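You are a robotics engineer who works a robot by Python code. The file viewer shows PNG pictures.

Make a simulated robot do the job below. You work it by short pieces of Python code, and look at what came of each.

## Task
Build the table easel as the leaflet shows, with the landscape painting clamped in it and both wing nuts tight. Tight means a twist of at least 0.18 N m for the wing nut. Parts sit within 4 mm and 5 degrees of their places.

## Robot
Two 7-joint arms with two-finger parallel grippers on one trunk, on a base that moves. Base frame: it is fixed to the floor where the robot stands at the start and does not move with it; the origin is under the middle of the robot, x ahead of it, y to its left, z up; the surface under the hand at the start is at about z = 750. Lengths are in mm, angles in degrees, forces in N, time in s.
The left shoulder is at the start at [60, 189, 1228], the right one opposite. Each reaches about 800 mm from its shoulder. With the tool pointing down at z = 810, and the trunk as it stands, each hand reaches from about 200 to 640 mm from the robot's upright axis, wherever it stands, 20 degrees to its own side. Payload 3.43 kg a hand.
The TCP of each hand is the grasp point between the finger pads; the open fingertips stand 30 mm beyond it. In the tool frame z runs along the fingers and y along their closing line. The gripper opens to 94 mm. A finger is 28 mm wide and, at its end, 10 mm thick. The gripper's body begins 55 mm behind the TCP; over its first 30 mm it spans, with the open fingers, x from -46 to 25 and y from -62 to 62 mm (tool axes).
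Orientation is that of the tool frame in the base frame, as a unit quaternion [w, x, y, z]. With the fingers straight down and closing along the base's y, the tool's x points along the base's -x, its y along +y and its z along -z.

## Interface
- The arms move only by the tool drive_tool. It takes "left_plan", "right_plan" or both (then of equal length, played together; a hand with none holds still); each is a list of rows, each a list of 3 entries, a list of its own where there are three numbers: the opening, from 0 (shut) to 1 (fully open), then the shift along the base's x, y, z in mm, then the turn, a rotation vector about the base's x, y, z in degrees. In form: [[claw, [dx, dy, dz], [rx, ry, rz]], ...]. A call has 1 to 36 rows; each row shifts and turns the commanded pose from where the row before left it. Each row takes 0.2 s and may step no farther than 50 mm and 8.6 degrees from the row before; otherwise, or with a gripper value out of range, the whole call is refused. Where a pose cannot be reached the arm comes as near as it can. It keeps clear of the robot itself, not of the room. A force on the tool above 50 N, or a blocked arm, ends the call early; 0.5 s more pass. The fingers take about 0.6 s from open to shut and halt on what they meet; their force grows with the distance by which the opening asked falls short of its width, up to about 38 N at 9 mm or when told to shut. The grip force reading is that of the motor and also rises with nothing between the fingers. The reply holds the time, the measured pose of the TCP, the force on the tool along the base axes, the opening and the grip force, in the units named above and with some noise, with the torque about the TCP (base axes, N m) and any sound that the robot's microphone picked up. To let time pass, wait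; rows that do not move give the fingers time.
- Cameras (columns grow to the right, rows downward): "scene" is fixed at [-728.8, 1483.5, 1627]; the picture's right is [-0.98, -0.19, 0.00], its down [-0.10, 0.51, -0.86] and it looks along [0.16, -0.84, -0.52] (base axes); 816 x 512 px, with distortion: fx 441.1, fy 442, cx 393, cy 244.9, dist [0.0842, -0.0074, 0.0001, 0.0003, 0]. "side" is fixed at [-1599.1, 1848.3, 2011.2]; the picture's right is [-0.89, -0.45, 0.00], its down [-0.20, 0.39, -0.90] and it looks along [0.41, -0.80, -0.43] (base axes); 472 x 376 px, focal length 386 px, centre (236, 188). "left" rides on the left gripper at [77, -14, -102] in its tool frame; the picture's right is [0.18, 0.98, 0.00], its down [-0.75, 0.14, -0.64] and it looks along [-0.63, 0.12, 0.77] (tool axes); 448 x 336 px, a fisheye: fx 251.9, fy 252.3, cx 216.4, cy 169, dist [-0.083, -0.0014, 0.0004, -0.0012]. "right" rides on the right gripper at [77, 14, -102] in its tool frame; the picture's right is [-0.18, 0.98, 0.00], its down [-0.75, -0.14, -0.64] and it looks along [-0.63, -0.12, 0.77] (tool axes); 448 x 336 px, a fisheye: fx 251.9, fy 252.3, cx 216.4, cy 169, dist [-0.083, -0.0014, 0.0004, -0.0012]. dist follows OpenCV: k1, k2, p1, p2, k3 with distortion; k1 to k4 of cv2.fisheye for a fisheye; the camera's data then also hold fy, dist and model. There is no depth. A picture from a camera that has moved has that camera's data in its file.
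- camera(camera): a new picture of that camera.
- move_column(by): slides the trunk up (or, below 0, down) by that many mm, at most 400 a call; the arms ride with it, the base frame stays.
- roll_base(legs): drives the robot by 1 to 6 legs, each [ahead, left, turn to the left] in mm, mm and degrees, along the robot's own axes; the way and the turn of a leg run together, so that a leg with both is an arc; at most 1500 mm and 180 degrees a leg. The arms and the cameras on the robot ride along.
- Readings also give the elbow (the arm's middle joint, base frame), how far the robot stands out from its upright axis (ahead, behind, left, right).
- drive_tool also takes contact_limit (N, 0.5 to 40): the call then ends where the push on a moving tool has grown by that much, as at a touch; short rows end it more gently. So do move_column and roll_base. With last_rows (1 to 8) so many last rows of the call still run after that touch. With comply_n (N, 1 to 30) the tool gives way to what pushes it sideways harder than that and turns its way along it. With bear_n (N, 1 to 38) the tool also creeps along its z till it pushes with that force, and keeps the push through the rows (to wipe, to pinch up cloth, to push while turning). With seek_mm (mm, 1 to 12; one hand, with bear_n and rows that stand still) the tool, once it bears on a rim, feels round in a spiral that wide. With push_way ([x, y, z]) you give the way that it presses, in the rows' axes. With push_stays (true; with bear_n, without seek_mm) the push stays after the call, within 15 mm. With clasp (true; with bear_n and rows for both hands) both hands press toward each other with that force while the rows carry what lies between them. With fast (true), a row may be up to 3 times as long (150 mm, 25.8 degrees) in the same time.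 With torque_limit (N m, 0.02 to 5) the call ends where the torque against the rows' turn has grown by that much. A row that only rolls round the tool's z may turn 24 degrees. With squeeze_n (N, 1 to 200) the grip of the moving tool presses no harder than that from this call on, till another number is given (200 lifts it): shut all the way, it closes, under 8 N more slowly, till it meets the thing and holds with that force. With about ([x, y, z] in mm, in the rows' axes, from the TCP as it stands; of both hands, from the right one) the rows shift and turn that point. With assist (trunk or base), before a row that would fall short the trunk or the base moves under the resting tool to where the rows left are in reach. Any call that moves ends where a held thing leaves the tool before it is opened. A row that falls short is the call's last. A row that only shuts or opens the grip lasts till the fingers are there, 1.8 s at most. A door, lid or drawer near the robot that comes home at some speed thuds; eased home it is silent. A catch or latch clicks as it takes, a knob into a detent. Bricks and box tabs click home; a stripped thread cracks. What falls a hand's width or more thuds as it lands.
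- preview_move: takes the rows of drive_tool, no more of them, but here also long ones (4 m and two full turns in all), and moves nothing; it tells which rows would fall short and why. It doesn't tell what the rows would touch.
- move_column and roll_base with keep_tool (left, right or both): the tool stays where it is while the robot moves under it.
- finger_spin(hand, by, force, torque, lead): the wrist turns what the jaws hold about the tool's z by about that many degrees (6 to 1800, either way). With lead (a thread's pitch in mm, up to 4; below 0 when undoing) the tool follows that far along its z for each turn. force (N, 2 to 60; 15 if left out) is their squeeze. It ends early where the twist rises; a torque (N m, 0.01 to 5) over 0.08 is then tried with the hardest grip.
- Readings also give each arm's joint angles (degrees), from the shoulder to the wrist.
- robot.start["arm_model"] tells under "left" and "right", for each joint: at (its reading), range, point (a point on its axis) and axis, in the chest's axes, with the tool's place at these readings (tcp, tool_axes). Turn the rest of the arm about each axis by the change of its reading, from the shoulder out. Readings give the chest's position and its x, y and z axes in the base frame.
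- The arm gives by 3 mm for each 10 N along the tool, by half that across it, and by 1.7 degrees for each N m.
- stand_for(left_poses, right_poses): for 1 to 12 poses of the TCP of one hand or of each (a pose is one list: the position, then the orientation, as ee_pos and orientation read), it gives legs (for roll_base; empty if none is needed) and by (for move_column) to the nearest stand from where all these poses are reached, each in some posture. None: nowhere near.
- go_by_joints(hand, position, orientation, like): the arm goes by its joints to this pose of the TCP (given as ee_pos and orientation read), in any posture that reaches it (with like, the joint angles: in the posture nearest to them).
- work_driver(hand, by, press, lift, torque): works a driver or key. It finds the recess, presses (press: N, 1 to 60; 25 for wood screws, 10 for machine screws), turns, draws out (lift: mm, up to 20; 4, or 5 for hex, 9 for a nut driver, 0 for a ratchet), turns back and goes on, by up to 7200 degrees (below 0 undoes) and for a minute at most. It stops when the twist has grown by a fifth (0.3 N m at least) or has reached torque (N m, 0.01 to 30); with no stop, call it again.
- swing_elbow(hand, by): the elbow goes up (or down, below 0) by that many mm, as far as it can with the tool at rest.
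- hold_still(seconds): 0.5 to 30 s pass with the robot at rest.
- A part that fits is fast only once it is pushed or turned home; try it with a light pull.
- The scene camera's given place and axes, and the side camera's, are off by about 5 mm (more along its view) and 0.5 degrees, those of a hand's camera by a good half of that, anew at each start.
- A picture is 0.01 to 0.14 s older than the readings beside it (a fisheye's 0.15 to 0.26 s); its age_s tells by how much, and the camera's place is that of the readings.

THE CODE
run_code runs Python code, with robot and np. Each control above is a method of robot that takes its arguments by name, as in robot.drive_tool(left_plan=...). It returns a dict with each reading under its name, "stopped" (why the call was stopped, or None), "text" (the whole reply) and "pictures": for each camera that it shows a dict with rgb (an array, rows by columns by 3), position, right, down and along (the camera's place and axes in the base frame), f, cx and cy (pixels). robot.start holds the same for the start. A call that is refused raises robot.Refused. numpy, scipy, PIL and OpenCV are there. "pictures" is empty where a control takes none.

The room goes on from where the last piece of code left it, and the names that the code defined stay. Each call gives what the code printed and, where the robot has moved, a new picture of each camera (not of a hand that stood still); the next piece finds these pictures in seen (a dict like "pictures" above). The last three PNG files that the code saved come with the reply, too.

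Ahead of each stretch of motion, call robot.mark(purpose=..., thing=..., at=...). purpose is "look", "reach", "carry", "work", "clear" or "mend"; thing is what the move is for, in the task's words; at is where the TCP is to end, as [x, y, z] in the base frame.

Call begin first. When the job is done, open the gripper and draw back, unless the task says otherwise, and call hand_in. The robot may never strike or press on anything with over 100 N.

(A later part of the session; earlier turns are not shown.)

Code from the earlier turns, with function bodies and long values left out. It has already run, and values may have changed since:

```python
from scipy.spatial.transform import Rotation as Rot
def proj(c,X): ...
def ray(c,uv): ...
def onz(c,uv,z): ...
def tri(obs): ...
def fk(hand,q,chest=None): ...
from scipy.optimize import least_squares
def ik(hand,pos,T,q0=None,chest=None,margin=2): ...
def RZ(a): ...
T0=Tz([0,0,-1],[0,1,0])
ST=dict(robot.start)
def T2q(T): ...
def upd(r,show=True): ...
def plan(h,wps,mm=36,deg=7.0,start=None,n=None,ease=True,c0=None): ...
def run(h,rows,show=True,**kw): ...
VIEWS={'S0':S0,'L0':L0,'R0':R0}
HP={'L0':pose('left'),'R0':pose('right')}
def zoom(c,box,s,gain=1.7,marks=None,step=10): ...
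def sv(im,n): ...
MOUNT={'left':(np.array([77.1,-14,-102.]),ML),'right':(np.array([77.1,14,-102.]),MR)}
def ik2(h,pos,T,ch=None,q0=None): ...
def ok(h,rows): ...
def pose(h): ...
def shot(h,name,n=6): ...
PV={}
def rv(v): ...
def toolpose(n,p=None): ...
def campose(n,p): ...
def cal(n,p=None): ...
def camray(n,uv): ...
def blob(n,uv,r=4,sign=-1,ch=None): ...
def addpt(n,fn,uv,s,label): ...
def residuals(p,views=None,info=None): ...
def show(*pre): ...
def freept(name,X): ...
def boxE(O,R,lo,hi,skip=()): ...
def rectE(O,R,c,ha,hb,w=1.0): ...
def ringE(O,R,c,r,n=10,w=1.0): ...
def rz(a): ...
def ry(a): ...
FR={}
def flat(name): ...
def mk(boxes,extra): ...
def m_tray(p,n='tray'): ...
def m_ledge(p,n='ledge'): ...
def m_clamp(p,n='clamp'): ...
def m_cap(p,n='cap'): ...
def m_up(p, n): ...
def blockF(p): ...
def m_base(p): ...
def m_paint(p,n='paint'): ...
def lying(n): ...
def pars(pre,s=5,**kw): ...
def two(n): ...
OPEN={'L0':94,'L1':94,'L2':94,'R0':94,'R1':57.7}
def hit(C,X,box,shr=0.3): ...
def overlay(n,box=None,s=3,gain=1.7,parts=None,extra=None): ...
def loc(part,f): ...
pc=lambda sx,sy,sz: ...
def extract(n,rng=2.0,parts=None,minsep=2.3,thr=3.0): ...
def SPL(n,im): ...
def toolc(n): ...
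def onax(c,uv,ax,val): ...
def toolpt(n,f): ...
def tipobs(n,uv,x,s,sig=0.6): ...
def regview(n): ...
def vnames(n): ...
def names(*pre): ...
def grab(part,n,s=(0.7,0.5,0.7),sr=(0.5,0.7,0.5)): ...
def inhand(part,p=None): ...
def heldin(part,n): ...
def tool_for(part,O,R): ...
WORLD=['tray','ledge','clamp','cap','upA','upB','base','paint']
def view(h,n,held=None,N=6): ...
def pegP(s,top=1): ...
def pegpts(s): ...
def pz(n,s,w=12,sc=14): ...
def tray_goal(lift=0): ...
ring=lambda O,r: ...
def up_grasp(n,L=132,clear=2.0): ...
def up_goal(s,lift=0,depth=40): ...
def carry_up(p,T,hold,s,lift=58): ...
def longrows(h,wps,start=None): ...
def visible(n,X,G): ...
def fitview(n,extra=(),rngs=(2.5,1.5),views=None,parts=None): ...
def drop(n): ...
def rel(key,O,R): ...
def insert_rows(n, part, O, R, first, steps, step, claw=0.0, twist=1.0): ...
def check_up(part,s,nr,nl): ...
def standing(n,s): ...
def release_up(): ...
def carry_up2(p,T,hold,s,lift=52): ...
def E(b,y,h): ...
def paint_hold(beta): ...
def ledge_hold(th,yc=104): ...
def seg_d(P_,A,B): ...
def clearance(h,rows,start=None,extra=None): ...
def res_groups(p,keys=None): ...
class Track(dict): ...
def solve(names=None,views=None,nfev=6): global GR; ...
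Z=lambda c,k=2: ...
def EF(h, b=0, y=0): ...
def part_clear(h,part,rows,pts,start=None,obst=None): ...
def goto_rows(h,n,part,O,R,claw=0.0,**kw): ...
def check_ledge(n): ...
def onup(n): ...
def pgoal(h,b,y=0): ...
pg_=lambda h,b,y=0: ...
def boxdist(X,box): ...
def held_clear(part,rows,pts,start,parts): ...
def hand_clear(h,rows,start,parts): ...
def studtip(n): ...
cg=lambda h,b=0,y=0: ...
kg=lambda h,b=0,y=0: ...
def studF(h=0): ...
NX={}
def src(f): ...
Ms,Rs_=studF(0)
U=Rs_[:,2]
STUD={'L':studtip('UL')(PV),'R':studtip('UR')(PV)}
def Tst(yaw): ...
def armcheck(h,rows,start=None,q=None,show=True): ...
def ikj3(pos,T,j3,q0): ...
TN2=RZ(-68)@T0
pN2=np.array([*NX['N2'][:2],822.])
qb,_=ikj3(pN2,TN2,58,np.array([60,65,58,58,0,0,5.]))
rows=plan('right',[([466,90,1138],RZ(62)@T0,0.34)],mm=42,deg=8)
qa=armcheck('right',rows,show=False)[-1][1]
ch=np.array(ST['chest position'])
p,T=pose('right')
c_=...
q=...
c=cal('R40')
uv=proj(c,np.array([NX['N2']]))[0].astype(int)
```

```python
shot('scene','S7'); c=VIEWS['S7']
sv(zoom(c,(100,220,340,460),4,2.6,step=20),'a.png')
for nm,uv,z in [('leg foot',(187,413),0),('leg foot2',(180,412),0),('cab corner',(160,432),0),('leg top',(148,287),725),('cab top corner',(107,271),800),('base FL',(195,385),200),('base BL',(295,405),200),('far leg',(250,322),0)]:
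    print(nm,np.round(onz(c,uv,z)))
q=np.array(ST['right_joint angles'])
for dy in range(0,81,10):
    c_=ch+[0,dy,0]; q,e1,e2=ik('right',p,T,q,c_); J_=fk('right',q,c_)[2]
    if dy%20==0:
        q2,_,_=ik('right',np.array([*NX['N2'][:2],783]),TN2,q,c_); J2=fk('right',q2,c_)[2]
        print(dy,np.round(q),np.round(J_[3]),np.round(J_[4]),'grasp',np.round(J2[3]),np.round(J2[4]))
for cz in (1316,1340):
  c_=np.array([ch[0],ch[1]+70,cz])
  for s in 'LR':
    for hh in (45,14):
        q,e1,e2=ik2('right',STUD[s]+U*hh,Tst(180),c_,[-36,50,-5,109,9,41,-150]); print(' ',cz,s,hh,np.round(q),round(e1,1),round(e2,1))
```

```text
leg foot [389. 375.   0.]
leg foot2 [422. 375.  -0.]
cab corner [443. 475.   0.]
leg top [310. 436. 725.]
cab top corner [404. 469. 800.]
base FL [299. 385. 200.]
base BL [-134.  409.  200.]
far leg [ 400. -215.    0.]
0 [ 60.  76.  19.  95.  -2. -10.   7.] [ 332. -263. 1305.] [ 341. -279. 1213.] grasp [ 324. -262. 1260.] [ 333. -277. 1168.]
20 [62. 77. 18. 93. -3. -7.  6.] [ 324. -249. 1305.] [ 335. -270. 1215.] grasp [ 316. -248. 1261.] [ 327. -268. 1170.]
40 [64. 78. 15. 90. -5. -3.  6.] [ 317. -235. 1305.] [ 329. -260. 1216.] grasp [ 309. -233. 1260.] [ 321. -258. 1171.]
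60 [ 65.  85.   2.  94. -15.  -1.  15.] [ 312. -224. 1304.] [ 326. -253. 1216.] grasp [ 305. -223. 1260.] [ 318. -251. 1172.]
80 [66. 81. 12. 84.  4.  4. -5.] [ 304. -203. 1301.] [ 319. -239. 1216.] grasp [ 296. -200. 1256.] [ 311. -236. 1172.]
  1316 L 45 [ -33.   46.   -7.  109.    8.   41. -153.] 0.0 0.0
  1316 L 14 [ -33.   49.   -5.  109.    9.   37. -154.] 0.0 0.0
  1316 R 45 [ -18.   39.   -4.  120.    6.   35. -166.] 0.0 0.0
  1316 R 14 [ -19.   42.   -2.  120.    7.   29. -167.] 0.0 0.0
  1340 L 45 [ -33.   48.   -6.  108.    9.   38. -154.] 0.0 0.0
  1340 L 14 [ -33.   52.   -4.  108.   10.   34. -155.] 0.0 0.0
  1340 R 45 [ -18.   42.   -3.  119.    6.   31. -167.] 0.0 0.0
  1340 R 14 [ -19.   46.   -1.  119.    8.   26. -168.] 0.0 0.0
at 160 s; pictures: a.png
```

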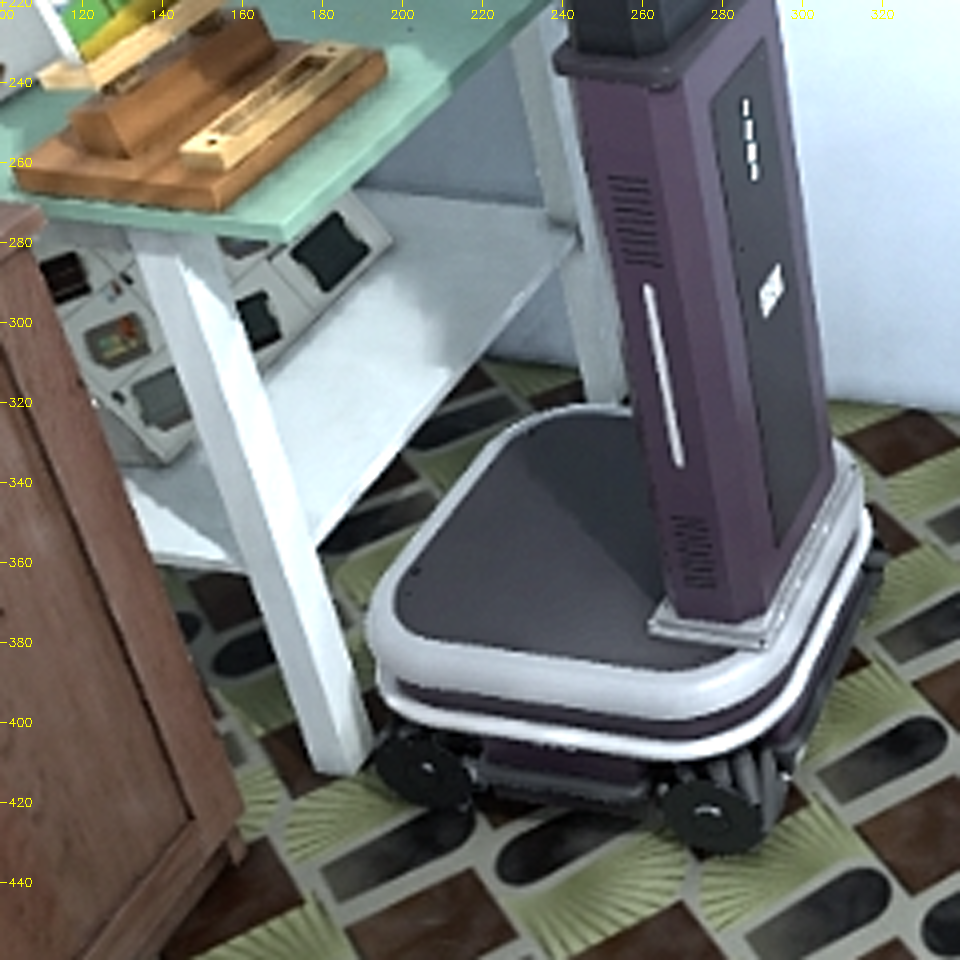

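```python
robot.mark(purpose='mend',thing='wing nut',at=[float(x) for x in p])
r=upd(robot.roll_base(legs=[[0,70,0]],keep_tool='right'))
print(ST['stands out'],ST['right_elbow'], 'rightmost y',ST['robot x, y, heading'][1]-ST['stands out'][3])
upd(robot.hold_still(seconds=1.0),['right'])
c=view('right','R41'); print(np.round(HP['R41'][0],1)); view('left','L33')
c=cal('R41'); uv=proj(c,np.array([NX['N2']]))[0].astype(int)
sv(zoom(c,(uv[0]-30,uv[1]-35,uv[0]+95,uv[1]+40),10,1.9,marks=proj(c,np.array([NX['N2'],NX['N1']]))),'a.png')
sv(overlay('L33',s=2),'b.png')
```

```text
t 162.2 stopped: None
  left [401.6, 500.7, 1060.6] [0.086, 0.701, 0.703, -0.087] F [-0.2, 0.3, 0.0] M [0.0, 0.0, 0.03] open 84.3 g 0.1 q [26.1, 9.8, 49.3, 114.5, 45.5, 17.8, -160.8]
  right [322.9, -247.7, 826.9] [-0.004, 0.539, 0.842, 0.003] F [0.9, -0.1, 0.2] M [0.01, 0.01, 0.01] open 32.4 g 0.0 q [65.4, 82.4, 7.1, 91.3, -9.9, -0.3, 9.7]
  chest [120.1, 254.1, 1314.9] robot [121.0, 254.9, -0.4]
  > stops so far: 1
  > cut short: leg 1
[339.0, 257.0, 374.0, 570.0] [310.1, -218.1, 1304.0] rightmost y -315.1
t 163.2 stopped: None
  right [322.7, -247.4, 827.1] [-0.005, 0.539, 0.842, 0.003] F [0.3, 0.2, -0.4] M [-0.01, 0.02, -0.01] open 32.4 g 0.0 q [65.4, 82.4, 7.1, 91.3, -9.9, -0.2, 9.7]
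  chest [120.2, 254.6, 1314.9] robot [121.0, 254.7, -0.4]
  > stops so far: 1
[ 323.6 -246.8  826.3]
at 163 s; pictures: scene, left, side, a.png, b.png
```

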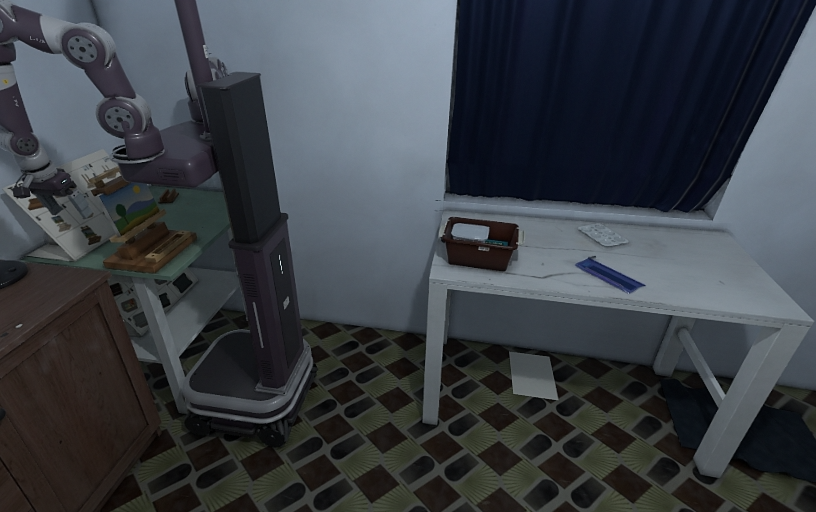

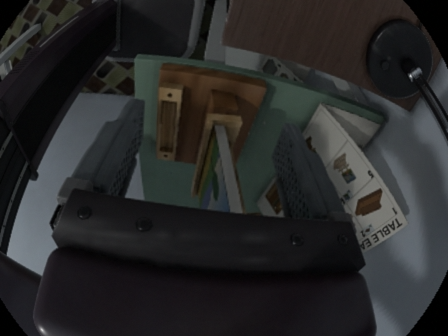

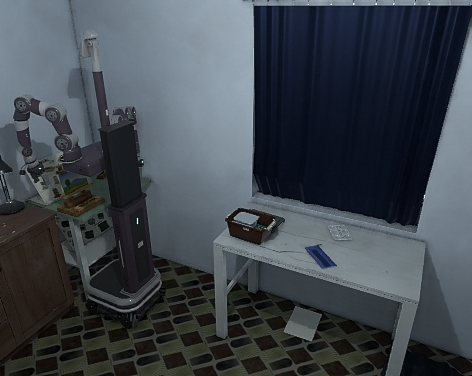

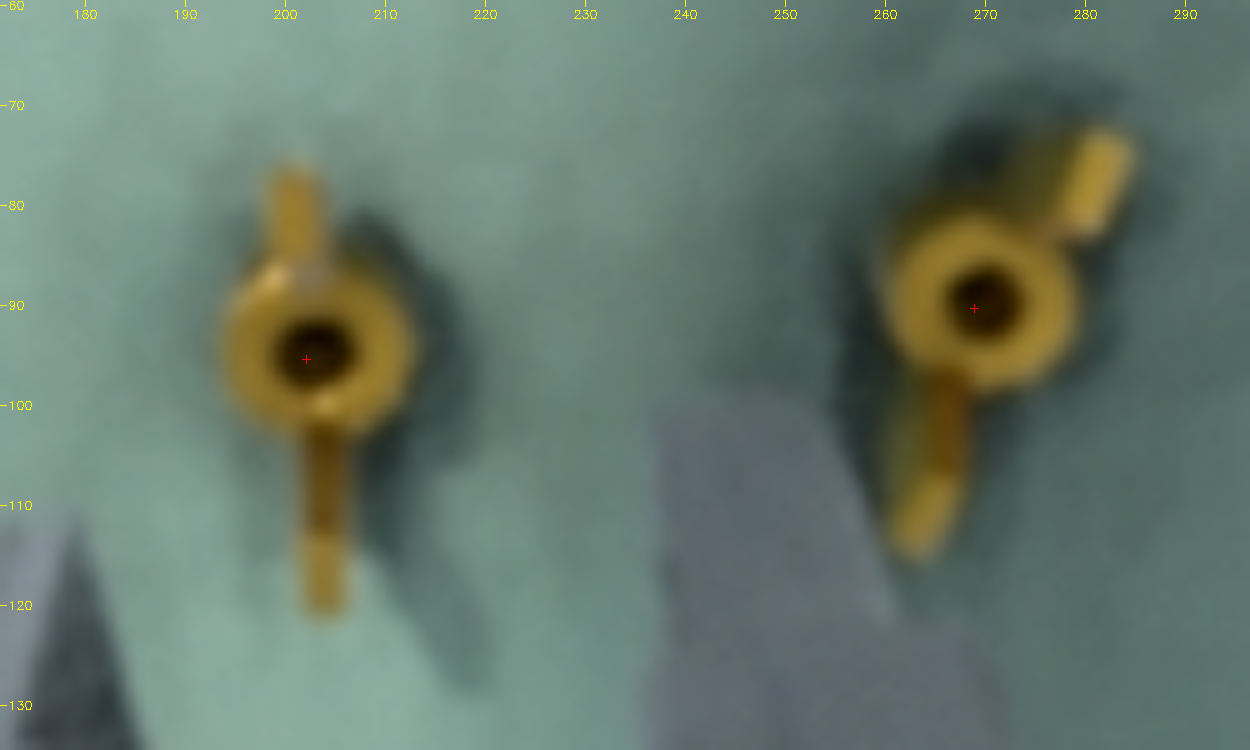

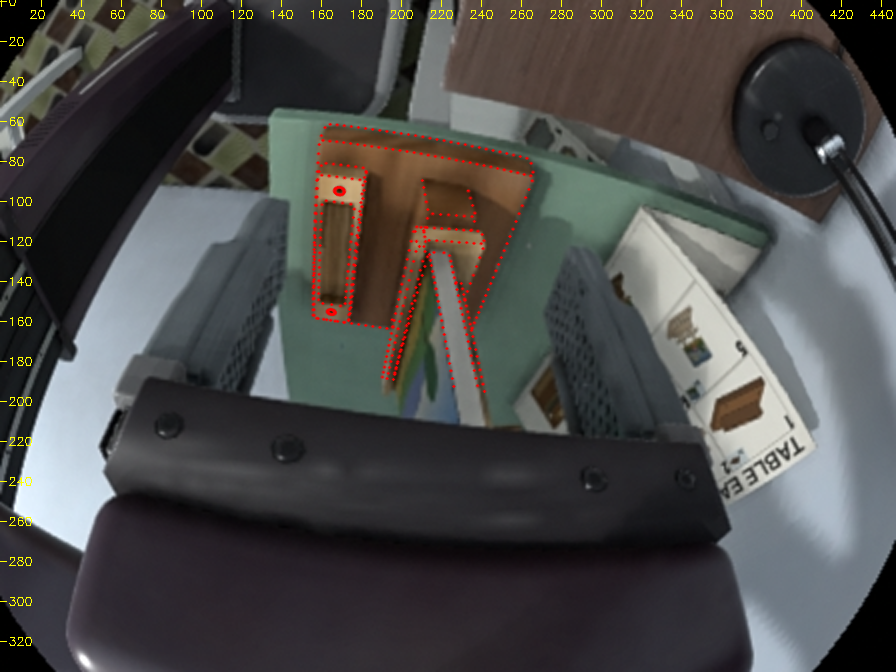

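```python
def darkc(c,uv,r=5.5,it=3):
    g=c['rgb'].astype(float).sum(2); u0=np.array(uv,float)
    for _ in range(it):
        yy,xx=np.mgrid[int(u0[1])-9:int(u0[1])+10,int(u0[0])-9:int(u0[0])+10]
        d=np.hypot(xx-u0[0],yy-u0[1]); v=g[yy,xx]; hi=np.median(v[(d>r)&(d<r+1.6)]); lo=v[d<r].min()
        w=np.clip((0.75*hi+0.25*lo)-v,0,0.5*(hi-lo))*(d<r); u0=np.array([(w*xx).sum(),(w*yy).sum()])/w.sum()
    return u0
c=cal('R41')
h2=darkc(c,(203,95)); h1=darkc(c,(270,89.5)); print(h2,h1)
obs={'N2':dict(h=h2,no=(200.9,76.0),ni=(201.8,86.5),fi=(203.8,113.0),fo=(204.0,121.2)),'N1':dict(h=h1,no=(282.6,73.0),ni=(279.4,82.8),fi=(266.0,107.5),fo=(262.8,115.3))}
ZH=757.6
def f(x):
    hw,r0,r1=x[:3]; out=[]
    for i,(k,o) in enumerate(obs.items()):
        cx,cy,yw=x[3+3*i:6+3*i]; d=RZ(yw)@T0@[1,0,0]; C=np.array([cx,cy,ZH]); Z_=np.array([0,0,hw])
        X=np.array([C,C+d*r1+Z_,C+d*r0+Z_,C-d*r0+Z_,C-d*r1+Z_]); w=np.array([3,1,1,1,1])[:,None]
        out.append(((proj(c,X)-np.array([o[k_] for k_ in('h','no','ni','fi','fo')]))*w).ravel())
    return np.concatenate(out)
r=least_squares(f,[8,9,17,315,-245,-68,361,-227,-92]); print(np.round(r.x,2),np.round(r.fun,1))
NF={'N2':r.x[3:6],'N1':r.x[6:9]}
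t,T=toolpose('R41'); print('tool',np.round(t,1),Rot.from_matrix(T@T0.T).as_rotvec(degrees=True))
print('N2 in tool',np.round(T.T@(np.array([*NF['N2'][:2],ZH])-t),2))
print('hub dia',np.linalg.norm(onz(c,(193.2,94.6),ZH)-onz(c,(212.9,94.0),ZH)), PV['fing.e'])
```

```text
[202.98276518  94.70684218] [269.92333064  89.8731643 ]
[   9.74   10.58   17.87  315.65 -244.03  -73.51  362.39 -227.07  -95.13] [ 0.2 -0.1 -0.   0.3 -0.3 -0.5 -0.4  0.   0.   0.6  0.   0.1  0.3  0.5
 -0.7 -0.5  0.6 -0.4 -0.3 -0. ]
tool [ 323.6 -246.8  826.3] [  0.34682149   0.63632724 -65.2666327 ]
N2 in tool [ 5.   -5.95 68.77]
hub dia 14.5215342428206 1.2001666641979283
at 163 s; pictures: none, as the robot has not moved
```

```python
TN2=RZ(NF['N2'][2])@T0; g=np.array([*NF['N2'][:2],783.2])
robot.mark(purpose='reach',thing='wing nut',at=g.tolist())
rows=plan('right',[(g+[0,0,18],TN2,0.3),(g,TN2,0.3)],mm=12,deg=4)+Z(0.3,2)
if ok('right',rows):
    r=run('right',rows,contact_limit=8)
    print('rightmost y',ST['robot x, y, heading'][1]-ST['stands out'][3])
    view('right','R42'); c=cal('R42'); print(np.round(HP['R42'][0],1))
    uv=proj(c,np.array([[*NF['N2'][:2],ZH]]))[0]; print(uv); u=uv.astype(int)
    sv(zoom(c,(u[0]-60,u[1]-45,u[0]+60,u[1]+50),10,1.9,marks=[uv]),'a.png')
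```

```text
preview 7 rows: every row is in reach
t 166.4 stopped: None
  right [315.1, -243.6, 784.2] [-0.001, 0.597, 0.802, 0.001] F [-0.4, 0.7, 0.2] M [-0.05, -0.01, 0.01] open 28.3 g 0.0 q [66.3, 88.3, 10.8, 82.2, -0.7, -1.2, 7.6]
  chest [119.4, 254.8, 1315.1] robot [121.0, 254.8, -0.4]
  > right joints allow a turn about the tool's z of: [320.0, -340.0]
  > stops so far: 1
rightmost y -310.2
[ 315.8 -243.1  783.7]
[211.37816242 129.28241402]
at 166 s; pictures: scene, right, side, a.png
```

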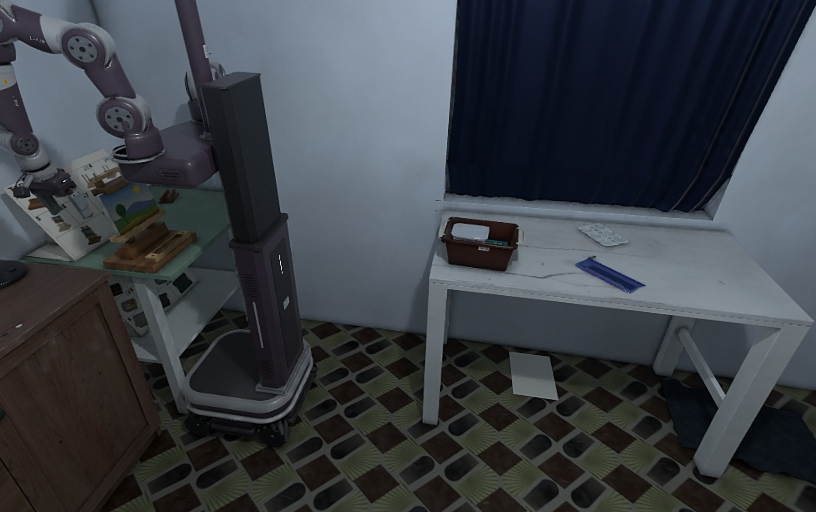

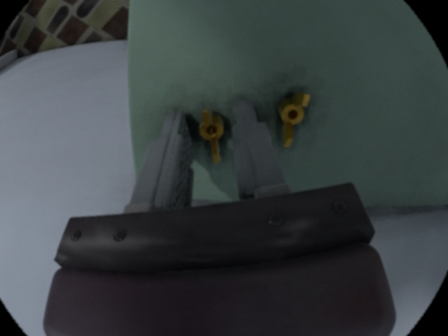

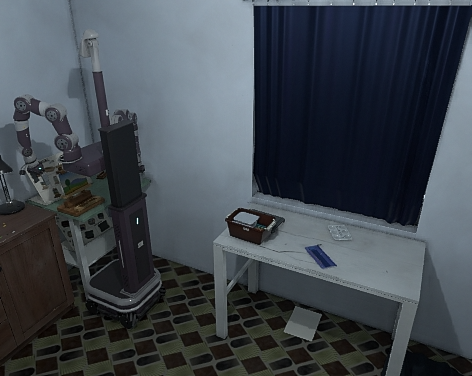

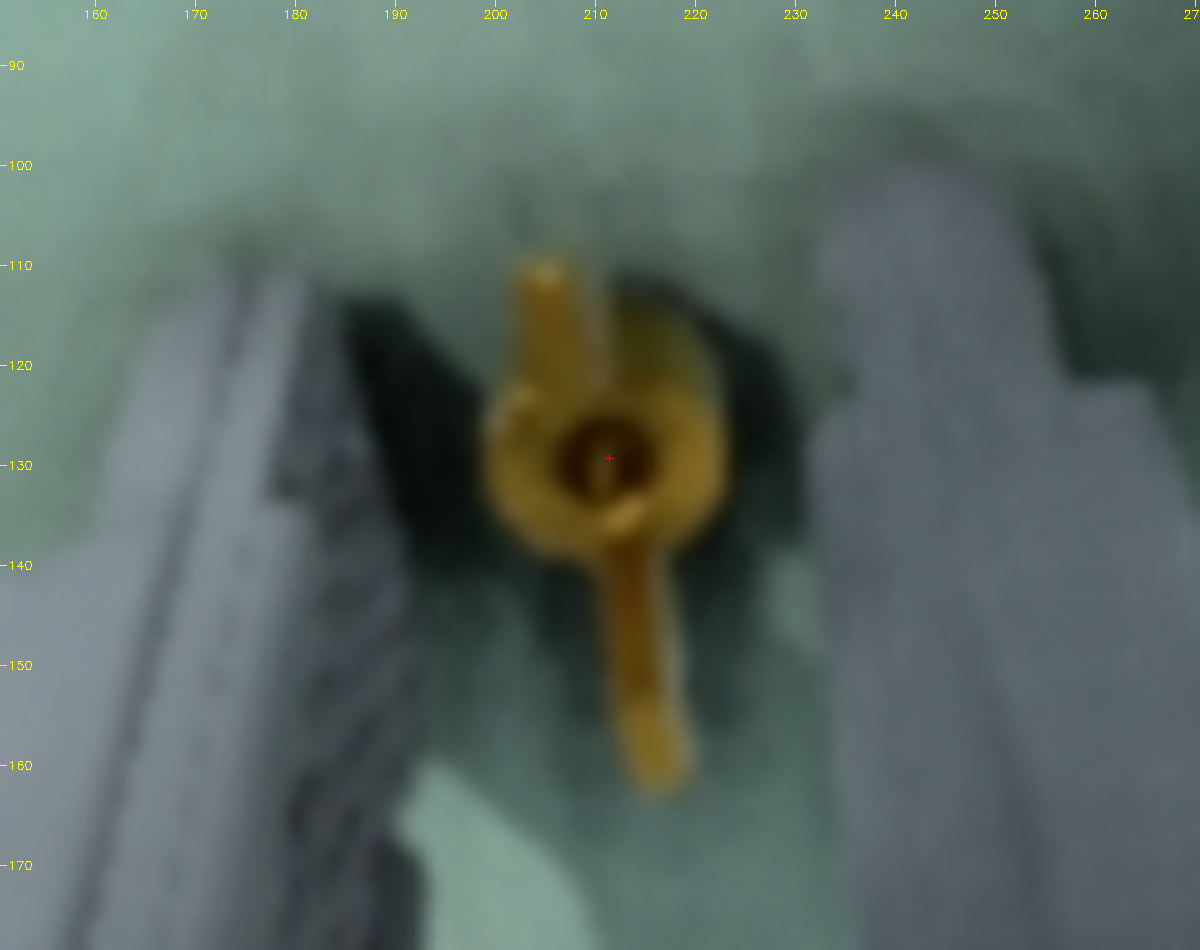

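```python
c=cal('R42'); t,T=toolpose('R42')
h2=darkc(c,(211,129.5),r=6.5); h1=darkc(c,(292.5,113.5),r=6); print(h2,h1)
X2=onz(c,h2,ZH); X1=onz(c,h1,ZH); print(X2,X1, NF)
print('in tool',T.T@(X2-t))
print('tri',tri([(cal('R41'),darkc(cal('R41'),(203,95))),(c,h2)]),tri([(cal('R41'),darkc(cal('R41'),(270,89.5))),(c,h1)]))
d41=onz(cal('R41'),darkc(cal('R41'),(203,95)),ZH)-onz(cal('R41'),darkc(cal('R41'),(270,89.5)),ZH)
print('spacing',np.linalg.norm(d41),np.linalg.norm(X2-X1),np.linalg.norm(NX['N1']-NX['N2']))
a=onz(c,(205.0,109.5),ZH+9.7); b=onz(c,(216.3,162.7),ZH+9.7); print(T.T@(a-t),T.T@(b-t))
print([ (k,round(PV[k],2)) for k in PV if k.startswith('right') or k.startswith('fing')], MOUNT['right'][0])
tc=toolc('R42'); e=OPEN['R42']/2+PV['fing.e']
tips=np.array([[x,s*e,30] for x in(14,-14) for s in(1,-1)]+[[0,0,z] for z in (20,25,30)])
sv(zoom(c,(150,85,270,180),10,1.9,marks=proj(tc,tips)),'a.png')
```

```text
[210.9409912  129.05116202] [292.27605417 114.1217895 ]
[ 315.37945479 -243.899121    757.6       ] [ 362.37906014 -227.35119607  757.6       ] {'N2': array([ 315.6544689 , -244.03332537,  -73.50533751]), 'N1': array([ 362.392947  , -227.0704672 ,  -95.12639372])}
in tool [-0.62179709 -0.6393337  26.08610788]
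tri (array([ 315.53836827, -244.46640738,  756.64840762]), [array([-0.1, -0. ]), array([0.2, 0. ])]) (array([ 361.80160558, -226.58910682,  759.16580266]), [array([-0.1,  0. ]), array([ 0.1, -0. ])])
spacing 49.77602487941144 49.82767025585539 49.71348717222784
[17.51567908 -0.16561806 16.38463523] [-18.78967799  -0.81736322  16.38803533]
[('right.tx', np.float64(-2.6)), ('right.rx', np.float64(-0.43)), ('right.ty', np.float64(1.57)), ('right.ry', np.float64(0.01)), ('right.tz', np.float64(-1.09)), ('right.rz', np.float64(-0.18)), ('fing.e', np.float64(1.2))] [  77.1   14.  -102. ]
at 166 s; pictures: a.png
```

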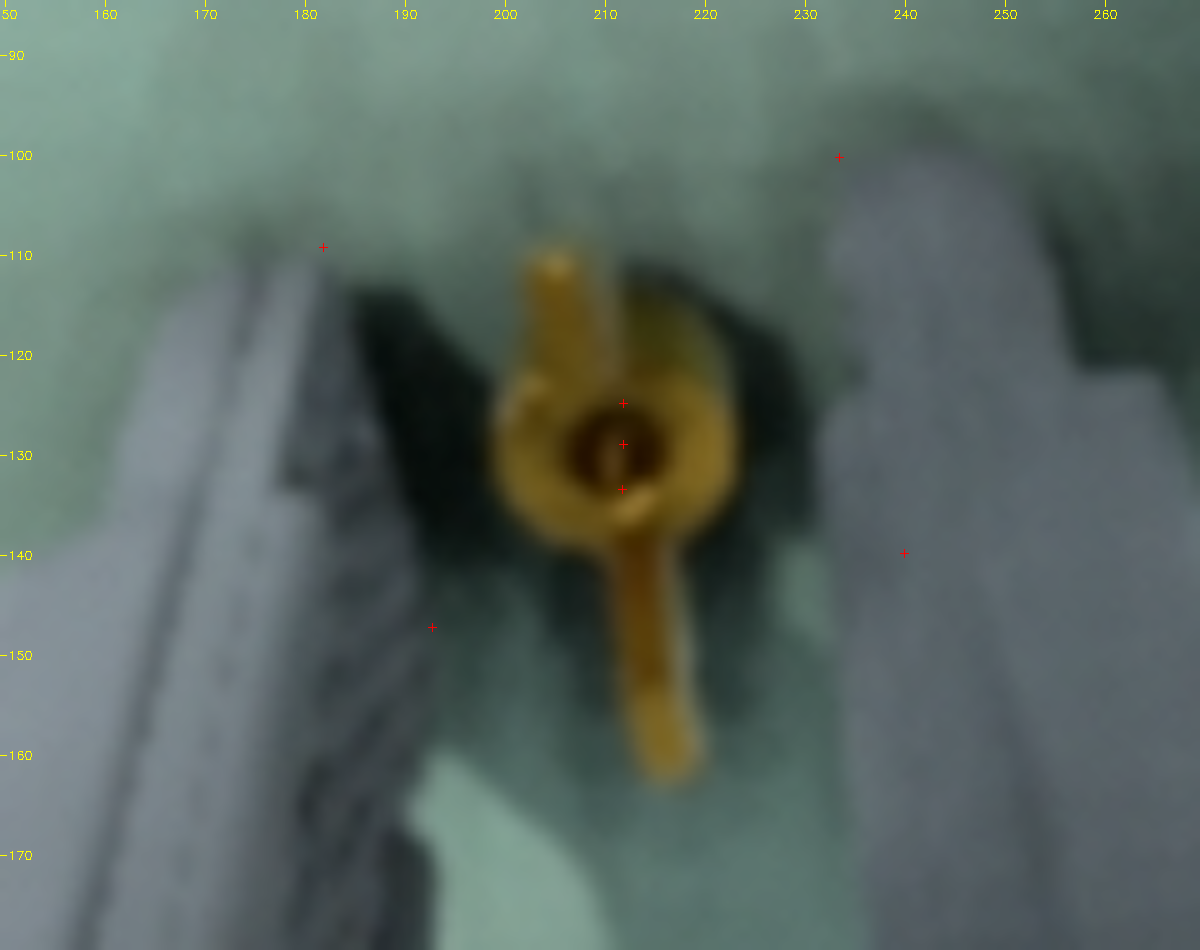

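```python
dv=T@np.array([-0.6,-0.6,1.4])
rows=[[0.25,dv.tolist(),[0,0,0]],[0.0,[0,0,0],[0,0,0]]]+Z(0.0,2)
r=run('right',rows,squeeze_n=30)
print(ST['right_mean force'])
view('right','R43'); c=cal('R43'); t,T=toolpose('R43'); print(np.round(t,1))
h2=darkc(c,(211.8,129.5),r=6.5); print(h2,T.T@(onz(c,h2,ZH)-t))
tc=toolc('R43'); e=OPEN['R43']/2+PV['fing.e']
tips=np.array([[x,s*e,30] for x in(14,-14) for s in(1,-1)]+[[0,0,z] for z in (20,25,30)])
sv(zoom(c,(165,85,260,180),10,2.1,marks=proj(tc,tips)),'a.png')
```

```text
t 167.6 stopped: None
  right [316.7, -243.4, 783.3] [-0.001, 0.599, 0.801, 0.0] F [0.3, -0.5, 0.2] M [0.01, 0.0, 0.0] open 12.7 g 26.5 q [66.2, 88.5, 10.8, 81.9, 0.8, -1.3, 6.6]
  chest [119.3, 254.7, 1315.2] robot [121.0, 254.8, -0.4]
  > right joints allow a turn about the tool's z of: [320.0, -340.0]
  > stops so far: 1
[-0.03, 0.33, 0.27]
[ 317.2 -244.6  781.5]
[211.50409484 129.3292971 ] [ 0.42884604 -0.07177152 23.85054588]
at 168 s; pictures: scene, right, side, a.png
```

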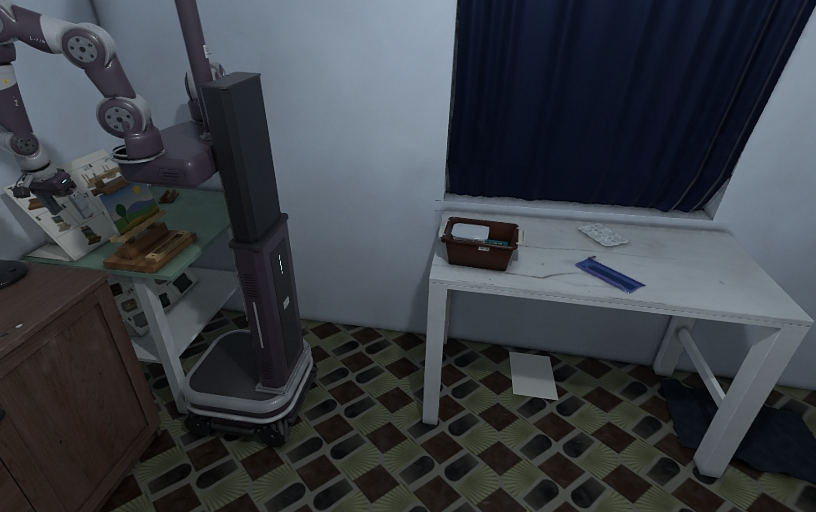

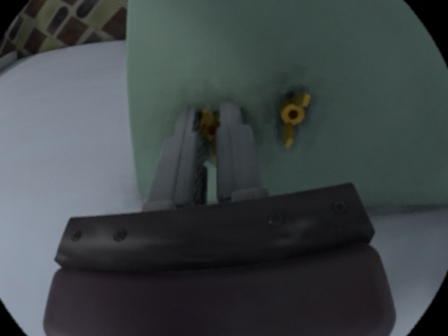

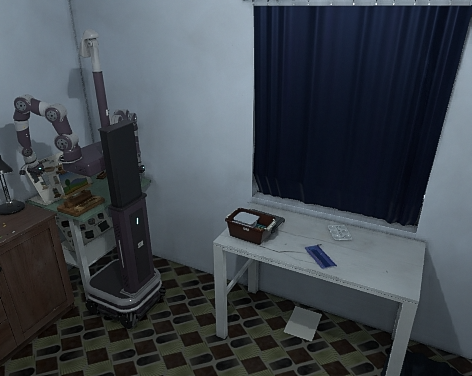

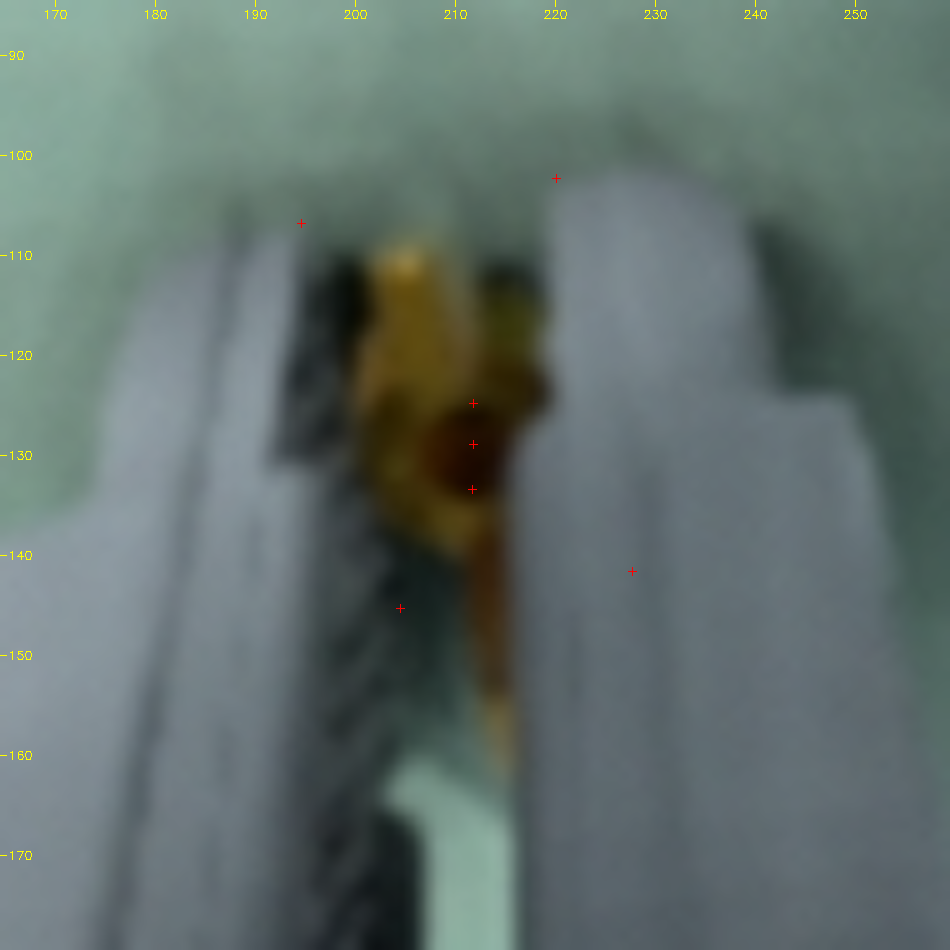

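```python
NB=32.5
def Tmix(yaw,f): return rv(Rot.from_matrix(Rs_).as_rotvec(degrees=True)*f)@RZ(yaw)@T0
YW=182
p,T=pose('right'); goal=STUD['L']+U*(NB+27)
wps=[(p+[1,3,22],RZ(-72)@T0),([385,-130,950],Tmix(0,0.1)),([440,20,1095],Tmix(75,0.5)),([480,190,1140],Tmix(140,0.9)),(goal,Tst(YW))]
rows=plan('right',wps,mm=42,deg=8.2)
o=armcheck('right',rows,show=False); print([ (x[2]) for x in o]); print(o[-1])
print(hand_clear('right',rows,(p,T),WORLD))
if len(rows)<=36 and ok('right',rows):
    robot.mark(purpose='carry',thing='wing nut',at=(STUD['L']+U*NB).tolist())
    r=run('right',rows)
    upd(robot.hold_still(seconds=1.0),['right'])
    view('right','R44'); c=cal('R44'); print(np.round(HP['R44'][0],1),np.round(goal,1))
    sv(overlay('R44',s=2,extra=np.array([STUD['L'],STUD['R']])),'a.png')
    sv(overlay('R44',(165,70,260,165),10,1.7,extra=np.array([STUD['L'],STUD['L']-U*13.5])),'b.png')
else: print(len(rows))
```

```text
[-247, -244, -237, -229, -218, -206, -193, -178, -163, -147, -131, -114, -96, -78, -57, -36, -16, 2, 20, 34, 53, 66, 66, 66, 66, 66, 66, 66, 66, 66, 66, 66, 66]
(array([ 493.,  301., 1134.]), array([ -34.,   48.,  -14.,  110.,    8.,   44., -154.]), 66, array([ 373.,  197., 1535.]))
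[288, 290, 293, 297, 290, 279, 269, 258, 242, 224, 208, 193, 181, 172, 166, 163, 149, 135, 122, 110, 99, 82, 63, 48, 41, 35, 35, 35, 38, 47, 37, 32, 30]
preview 33 rows: every row is in reach
t 175.3 stopped: None
  right [492.3, 302.7, 1135.0] [0.0, 0.996, 0.016, -0.09] F [-0.4, -0.1, -0.5] M [-0.01, 0.01, 0.02] open 12.7 g 26.2 q [-34.0, 32.2, 16.0, 94.1, 7.7, 46.4, -153.6]
  chest [120.6, 256.4, 1314.1] robot [121.0, 254.8, -0.4]
  > right joints allow a turn about the tool's z of: [320.0, -10.0]
  > stops so far: 1
t 176.3 stopped: None
  right [492.4, 302.9, 1135.0] [0.0, 0.996, 0.016, -0.089] F [0.6, 0.6, 0.0] M [0.01, 0.03, 0.0] open 12.7 g 25.8 q [-34.1, 32.2, 16.0, 94.1, 7.7, 46.5, -153.5]
  chest [120.6, 256.5, 1314.1] robot [121.0, 254.8, -0.4]
  > stops so far: 1
[ 492.6  301.5 1134.5] [ 492.7  300.5 1133.8]
at 176 s; pictures: scene, right, side, a.png, b.png
```

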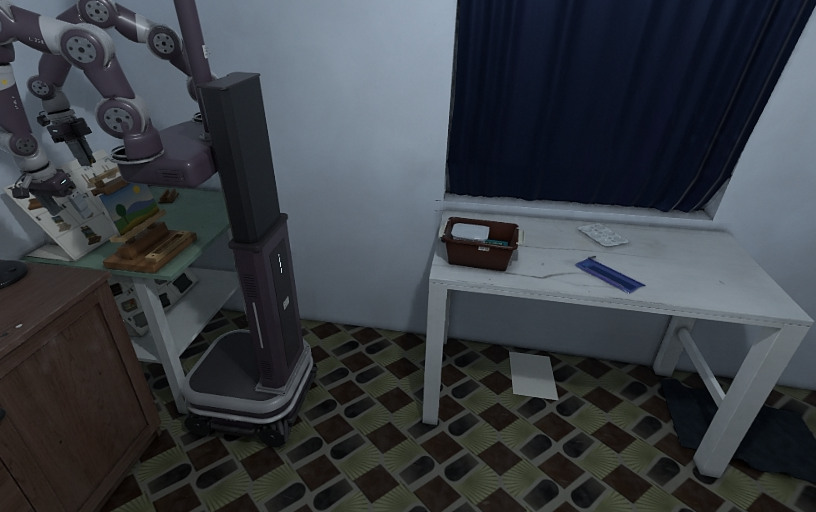

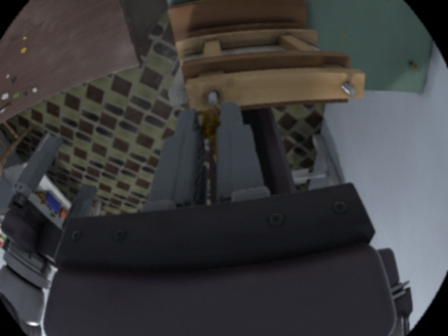

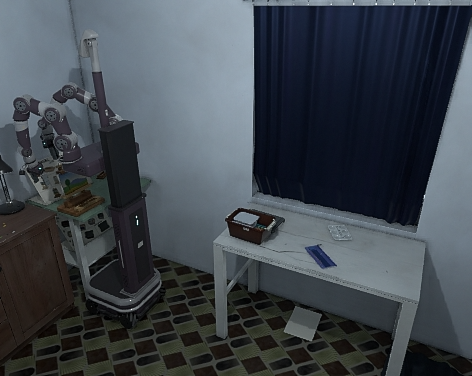

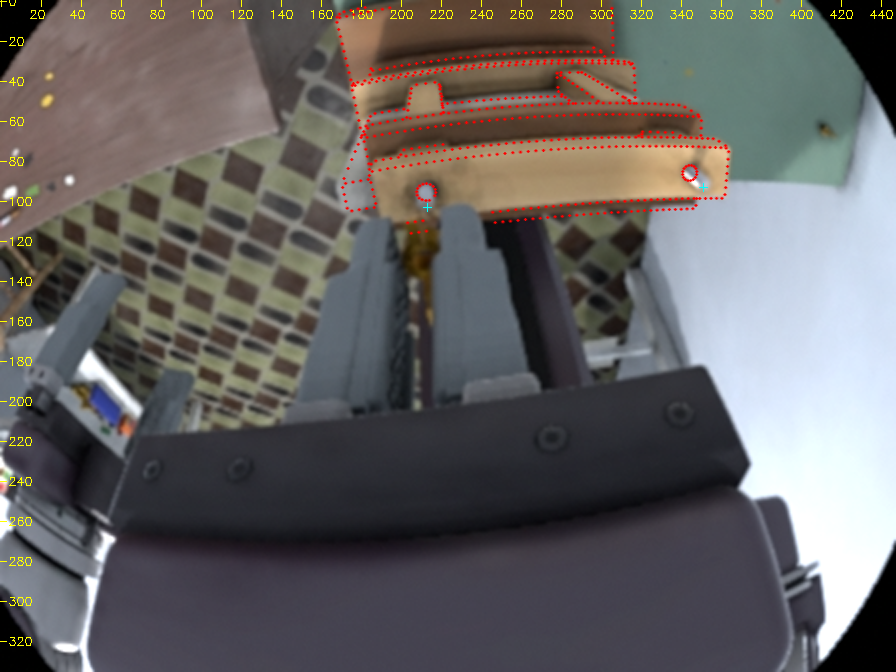

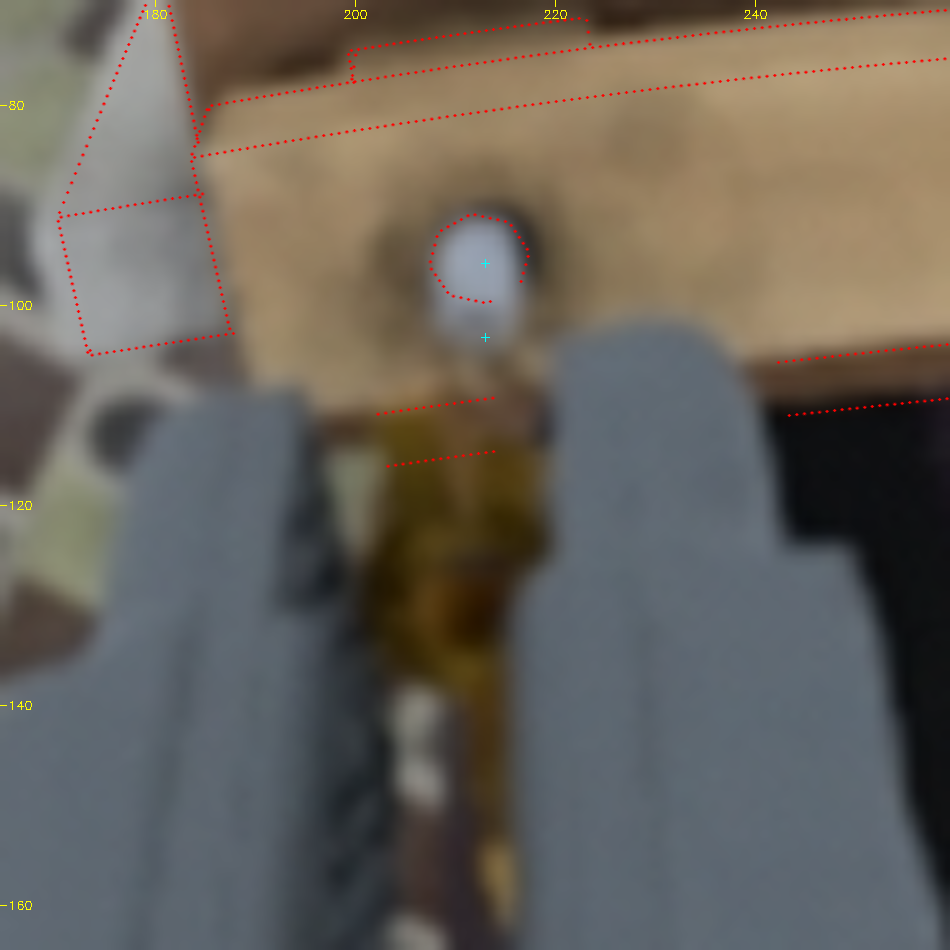

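```python
pars('KS',s=0.8,h=228.7,b=0.5,y=-0.2,rx=0,ry=0,rz=0)
for rng in (2.5,1.5):
    extract('R44',rng); solve(names('R44','R39','KS'),['R44','R39'],nfev=8)
print({k:round(PV[k],2) for k in names('R44','R39','KS')})
def caph(s,h=0):
    O,R=FR['KS'](PV); return O+R@np.array([0,(1 if s=='L' else -1)*PV['base.s']/2,PV['cap.H']])+U*h
t,T=toolpose('R44'); c=cal('R44')
print('model stud tip in tool',T.T@(STUD['L']-t),' by cap',T.T@(caph('L',13.5)-t), 'axis',T.T@U)
def studring(s,h,r=3.0): return np.array([caph(s,h)+Rs_@[r*np.cos(a),r*np.sin(a),0] for a in np.linspace(0,2*np.pi,12,endpoint=False)])
sv(np.hstack([overlay('R44',(195,80,230,115),18,1.4,extra=np.vstack([studring('L',0),studring('L',13.3,2.2)])),overlay('R44',(330,70,365,105),18,1.4,extra=np.vstack([studring('R',0),studring('R',13,2.2)]))]),'a.png')
im=c['rgb'].astype(float); b=im[...,2]-im[...,0]
for v in range(88,108,2):
    row=b[v,203:222]; w=np.clip(row-np.median(np.r_[row[:3],row[-3:]])-6,0,None); print(v,round(float((w*np.arange(203,222)).sum()/max(w.sum(),1e-6)),2),int(w.sum()))
print(np.round(b[86:110,210:215].mean(1)))
print(proj(c,np.array([caph('L',0),caph('L',13.3)])))
```

```text
{'KS.h': np.float64(228.86), 'KS.b': np.float64(-0.02), 'KS.y': np.float64(-0.67), 'KS.rx': np.float64(-0.85), 'KS.ry': np.float64(-0.38), 'KS.rz': np.float64(0.55), 'R39.tx': np.float64(-0.85), 'R39.rx': np.float64(-0.03), 'R39.ty': np.float64(-0.33), 'R39.ry': np.float64(0.01), 'R39.tz': np.float64(0.36), 'R39.rz': np.float64(0.01), 'R44.tx': np.float64(-0.77), 'R44.rx': np.float64(-0.1), 'R44.ty': np.float64(0.17), 'R44.ry': np.float64(-0.03), 'R44.tz': np.float64(0.19), 'R44.rz': np.float64(-0.22)}
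model stud tip in tool [ 1.3006401   0.8311533  60.24581886]  by cap [ 0.38077159  0.69049789 61.10085329] axis [-0.00481285  0.00635955 -0.9999682 ]
88 0.0 0
90 213.3 38
92 213.05 171
94 212.88 236
96 212.71 253
98 212.46 235
100 212.2 203
102 212.19 120
104 215.97 43
106 220.58 28
[-29. -28. -26. -23. -16.  -6.   3.   9.  12.  13.  14.  13.  12.  11.
   8.   6.   3.  -2.  -7. -14. -19. -22. -24. -25.]
[[213.01972174  95.54864111]
 [213.06546057 102.72377454]]
at 176 s; pictures: a.png
```

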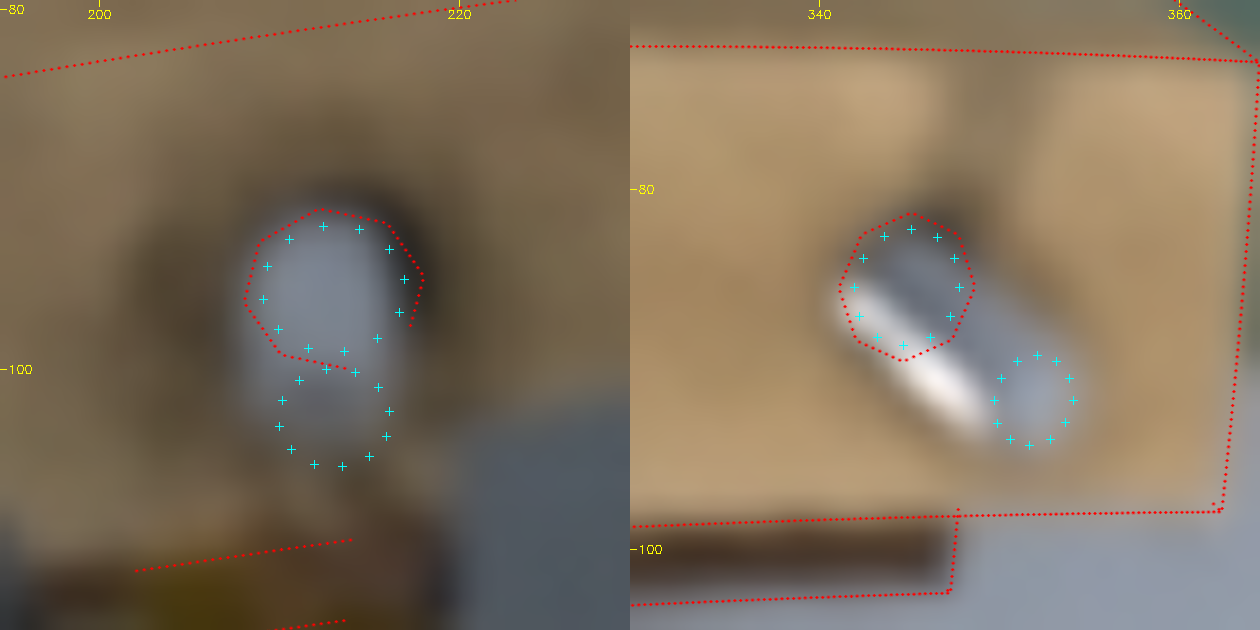

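```python
tc=toolc('R44'); d=ray(tc,(212.2,101.6)); d=d[1] if isinstance(d,tuple) else d; d=np.array(d).ravel()
tip_t=tc['position']+d*(60.7-tc['position'][2])/d[2]; print('tip in tool',tip_t)
tip_t=0.7*tip_t+0.3*np.array([0.85,0.76,60.7])
SL=t+T@tip_t; print('stud L',SL,STUD['L'])
CAPOFF={'L':SL-caph('L',13.5)}
NUT=np.array([0.1,-0.05,NB])
Tg=Tst(YW); goal=SL+U*4-Tg@NUT
rows=plan('right',[(goal,Tg)],start=(t,T),mm=10,deg=4)+Z(0.0,3)
if ok('right',rows):
    r=run('right',rows,contact_limit=4)
    view('right','R45'); fitview('R45'); t,T=toolpose('R45'); print(np.round(HP['R45'][0],2),np.round(t,2),np.round(goal,2))
    print('stud in tool',T.T@(SL-t),T.T@U)
    sv(overlay('R45',(160,60,400,170),5,1.6,extra=np.array([SL])),'a.png')
```

```text
tip in tool [ 1.65031468  0.30827879 60.7       ]
stud L [ 482.34457118  301.02317085 1074.71239515] [ 482.32903712  300.63492693 1075.17861398]
preview 7 rows: every row is in reach
t 178.2 stopped: None
  right [488.7, 300.4, 1111.7] [-0.004, 0.996, 0.011, -0.088] F [0.4, 0.9, -0.1] M [0.03, -0.01, 0.0] open 12.7 g 26.4 q [-34.0, 33.7, 17.9, 94.5, 8.8, 42.2, -154.4]
  chest [120.6, 256.5, 1314.1] robot [121.0, 254.8, -0.4]
  > right joints allow a turn about the tool's z of: [320.0, -10.0]
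  > stops so far: 1
[ 488.39  300.2  1110.62] [ 487.92  299.85 1111.29] [ 488.6   300.9  1110.67]
stud in tool [ 0.84483987 -0.92575581 36.99471388] [ 0.0016994  -0.00414683 -0.99998996]
at 178 s; pictures: scene, right, side, a.png
```

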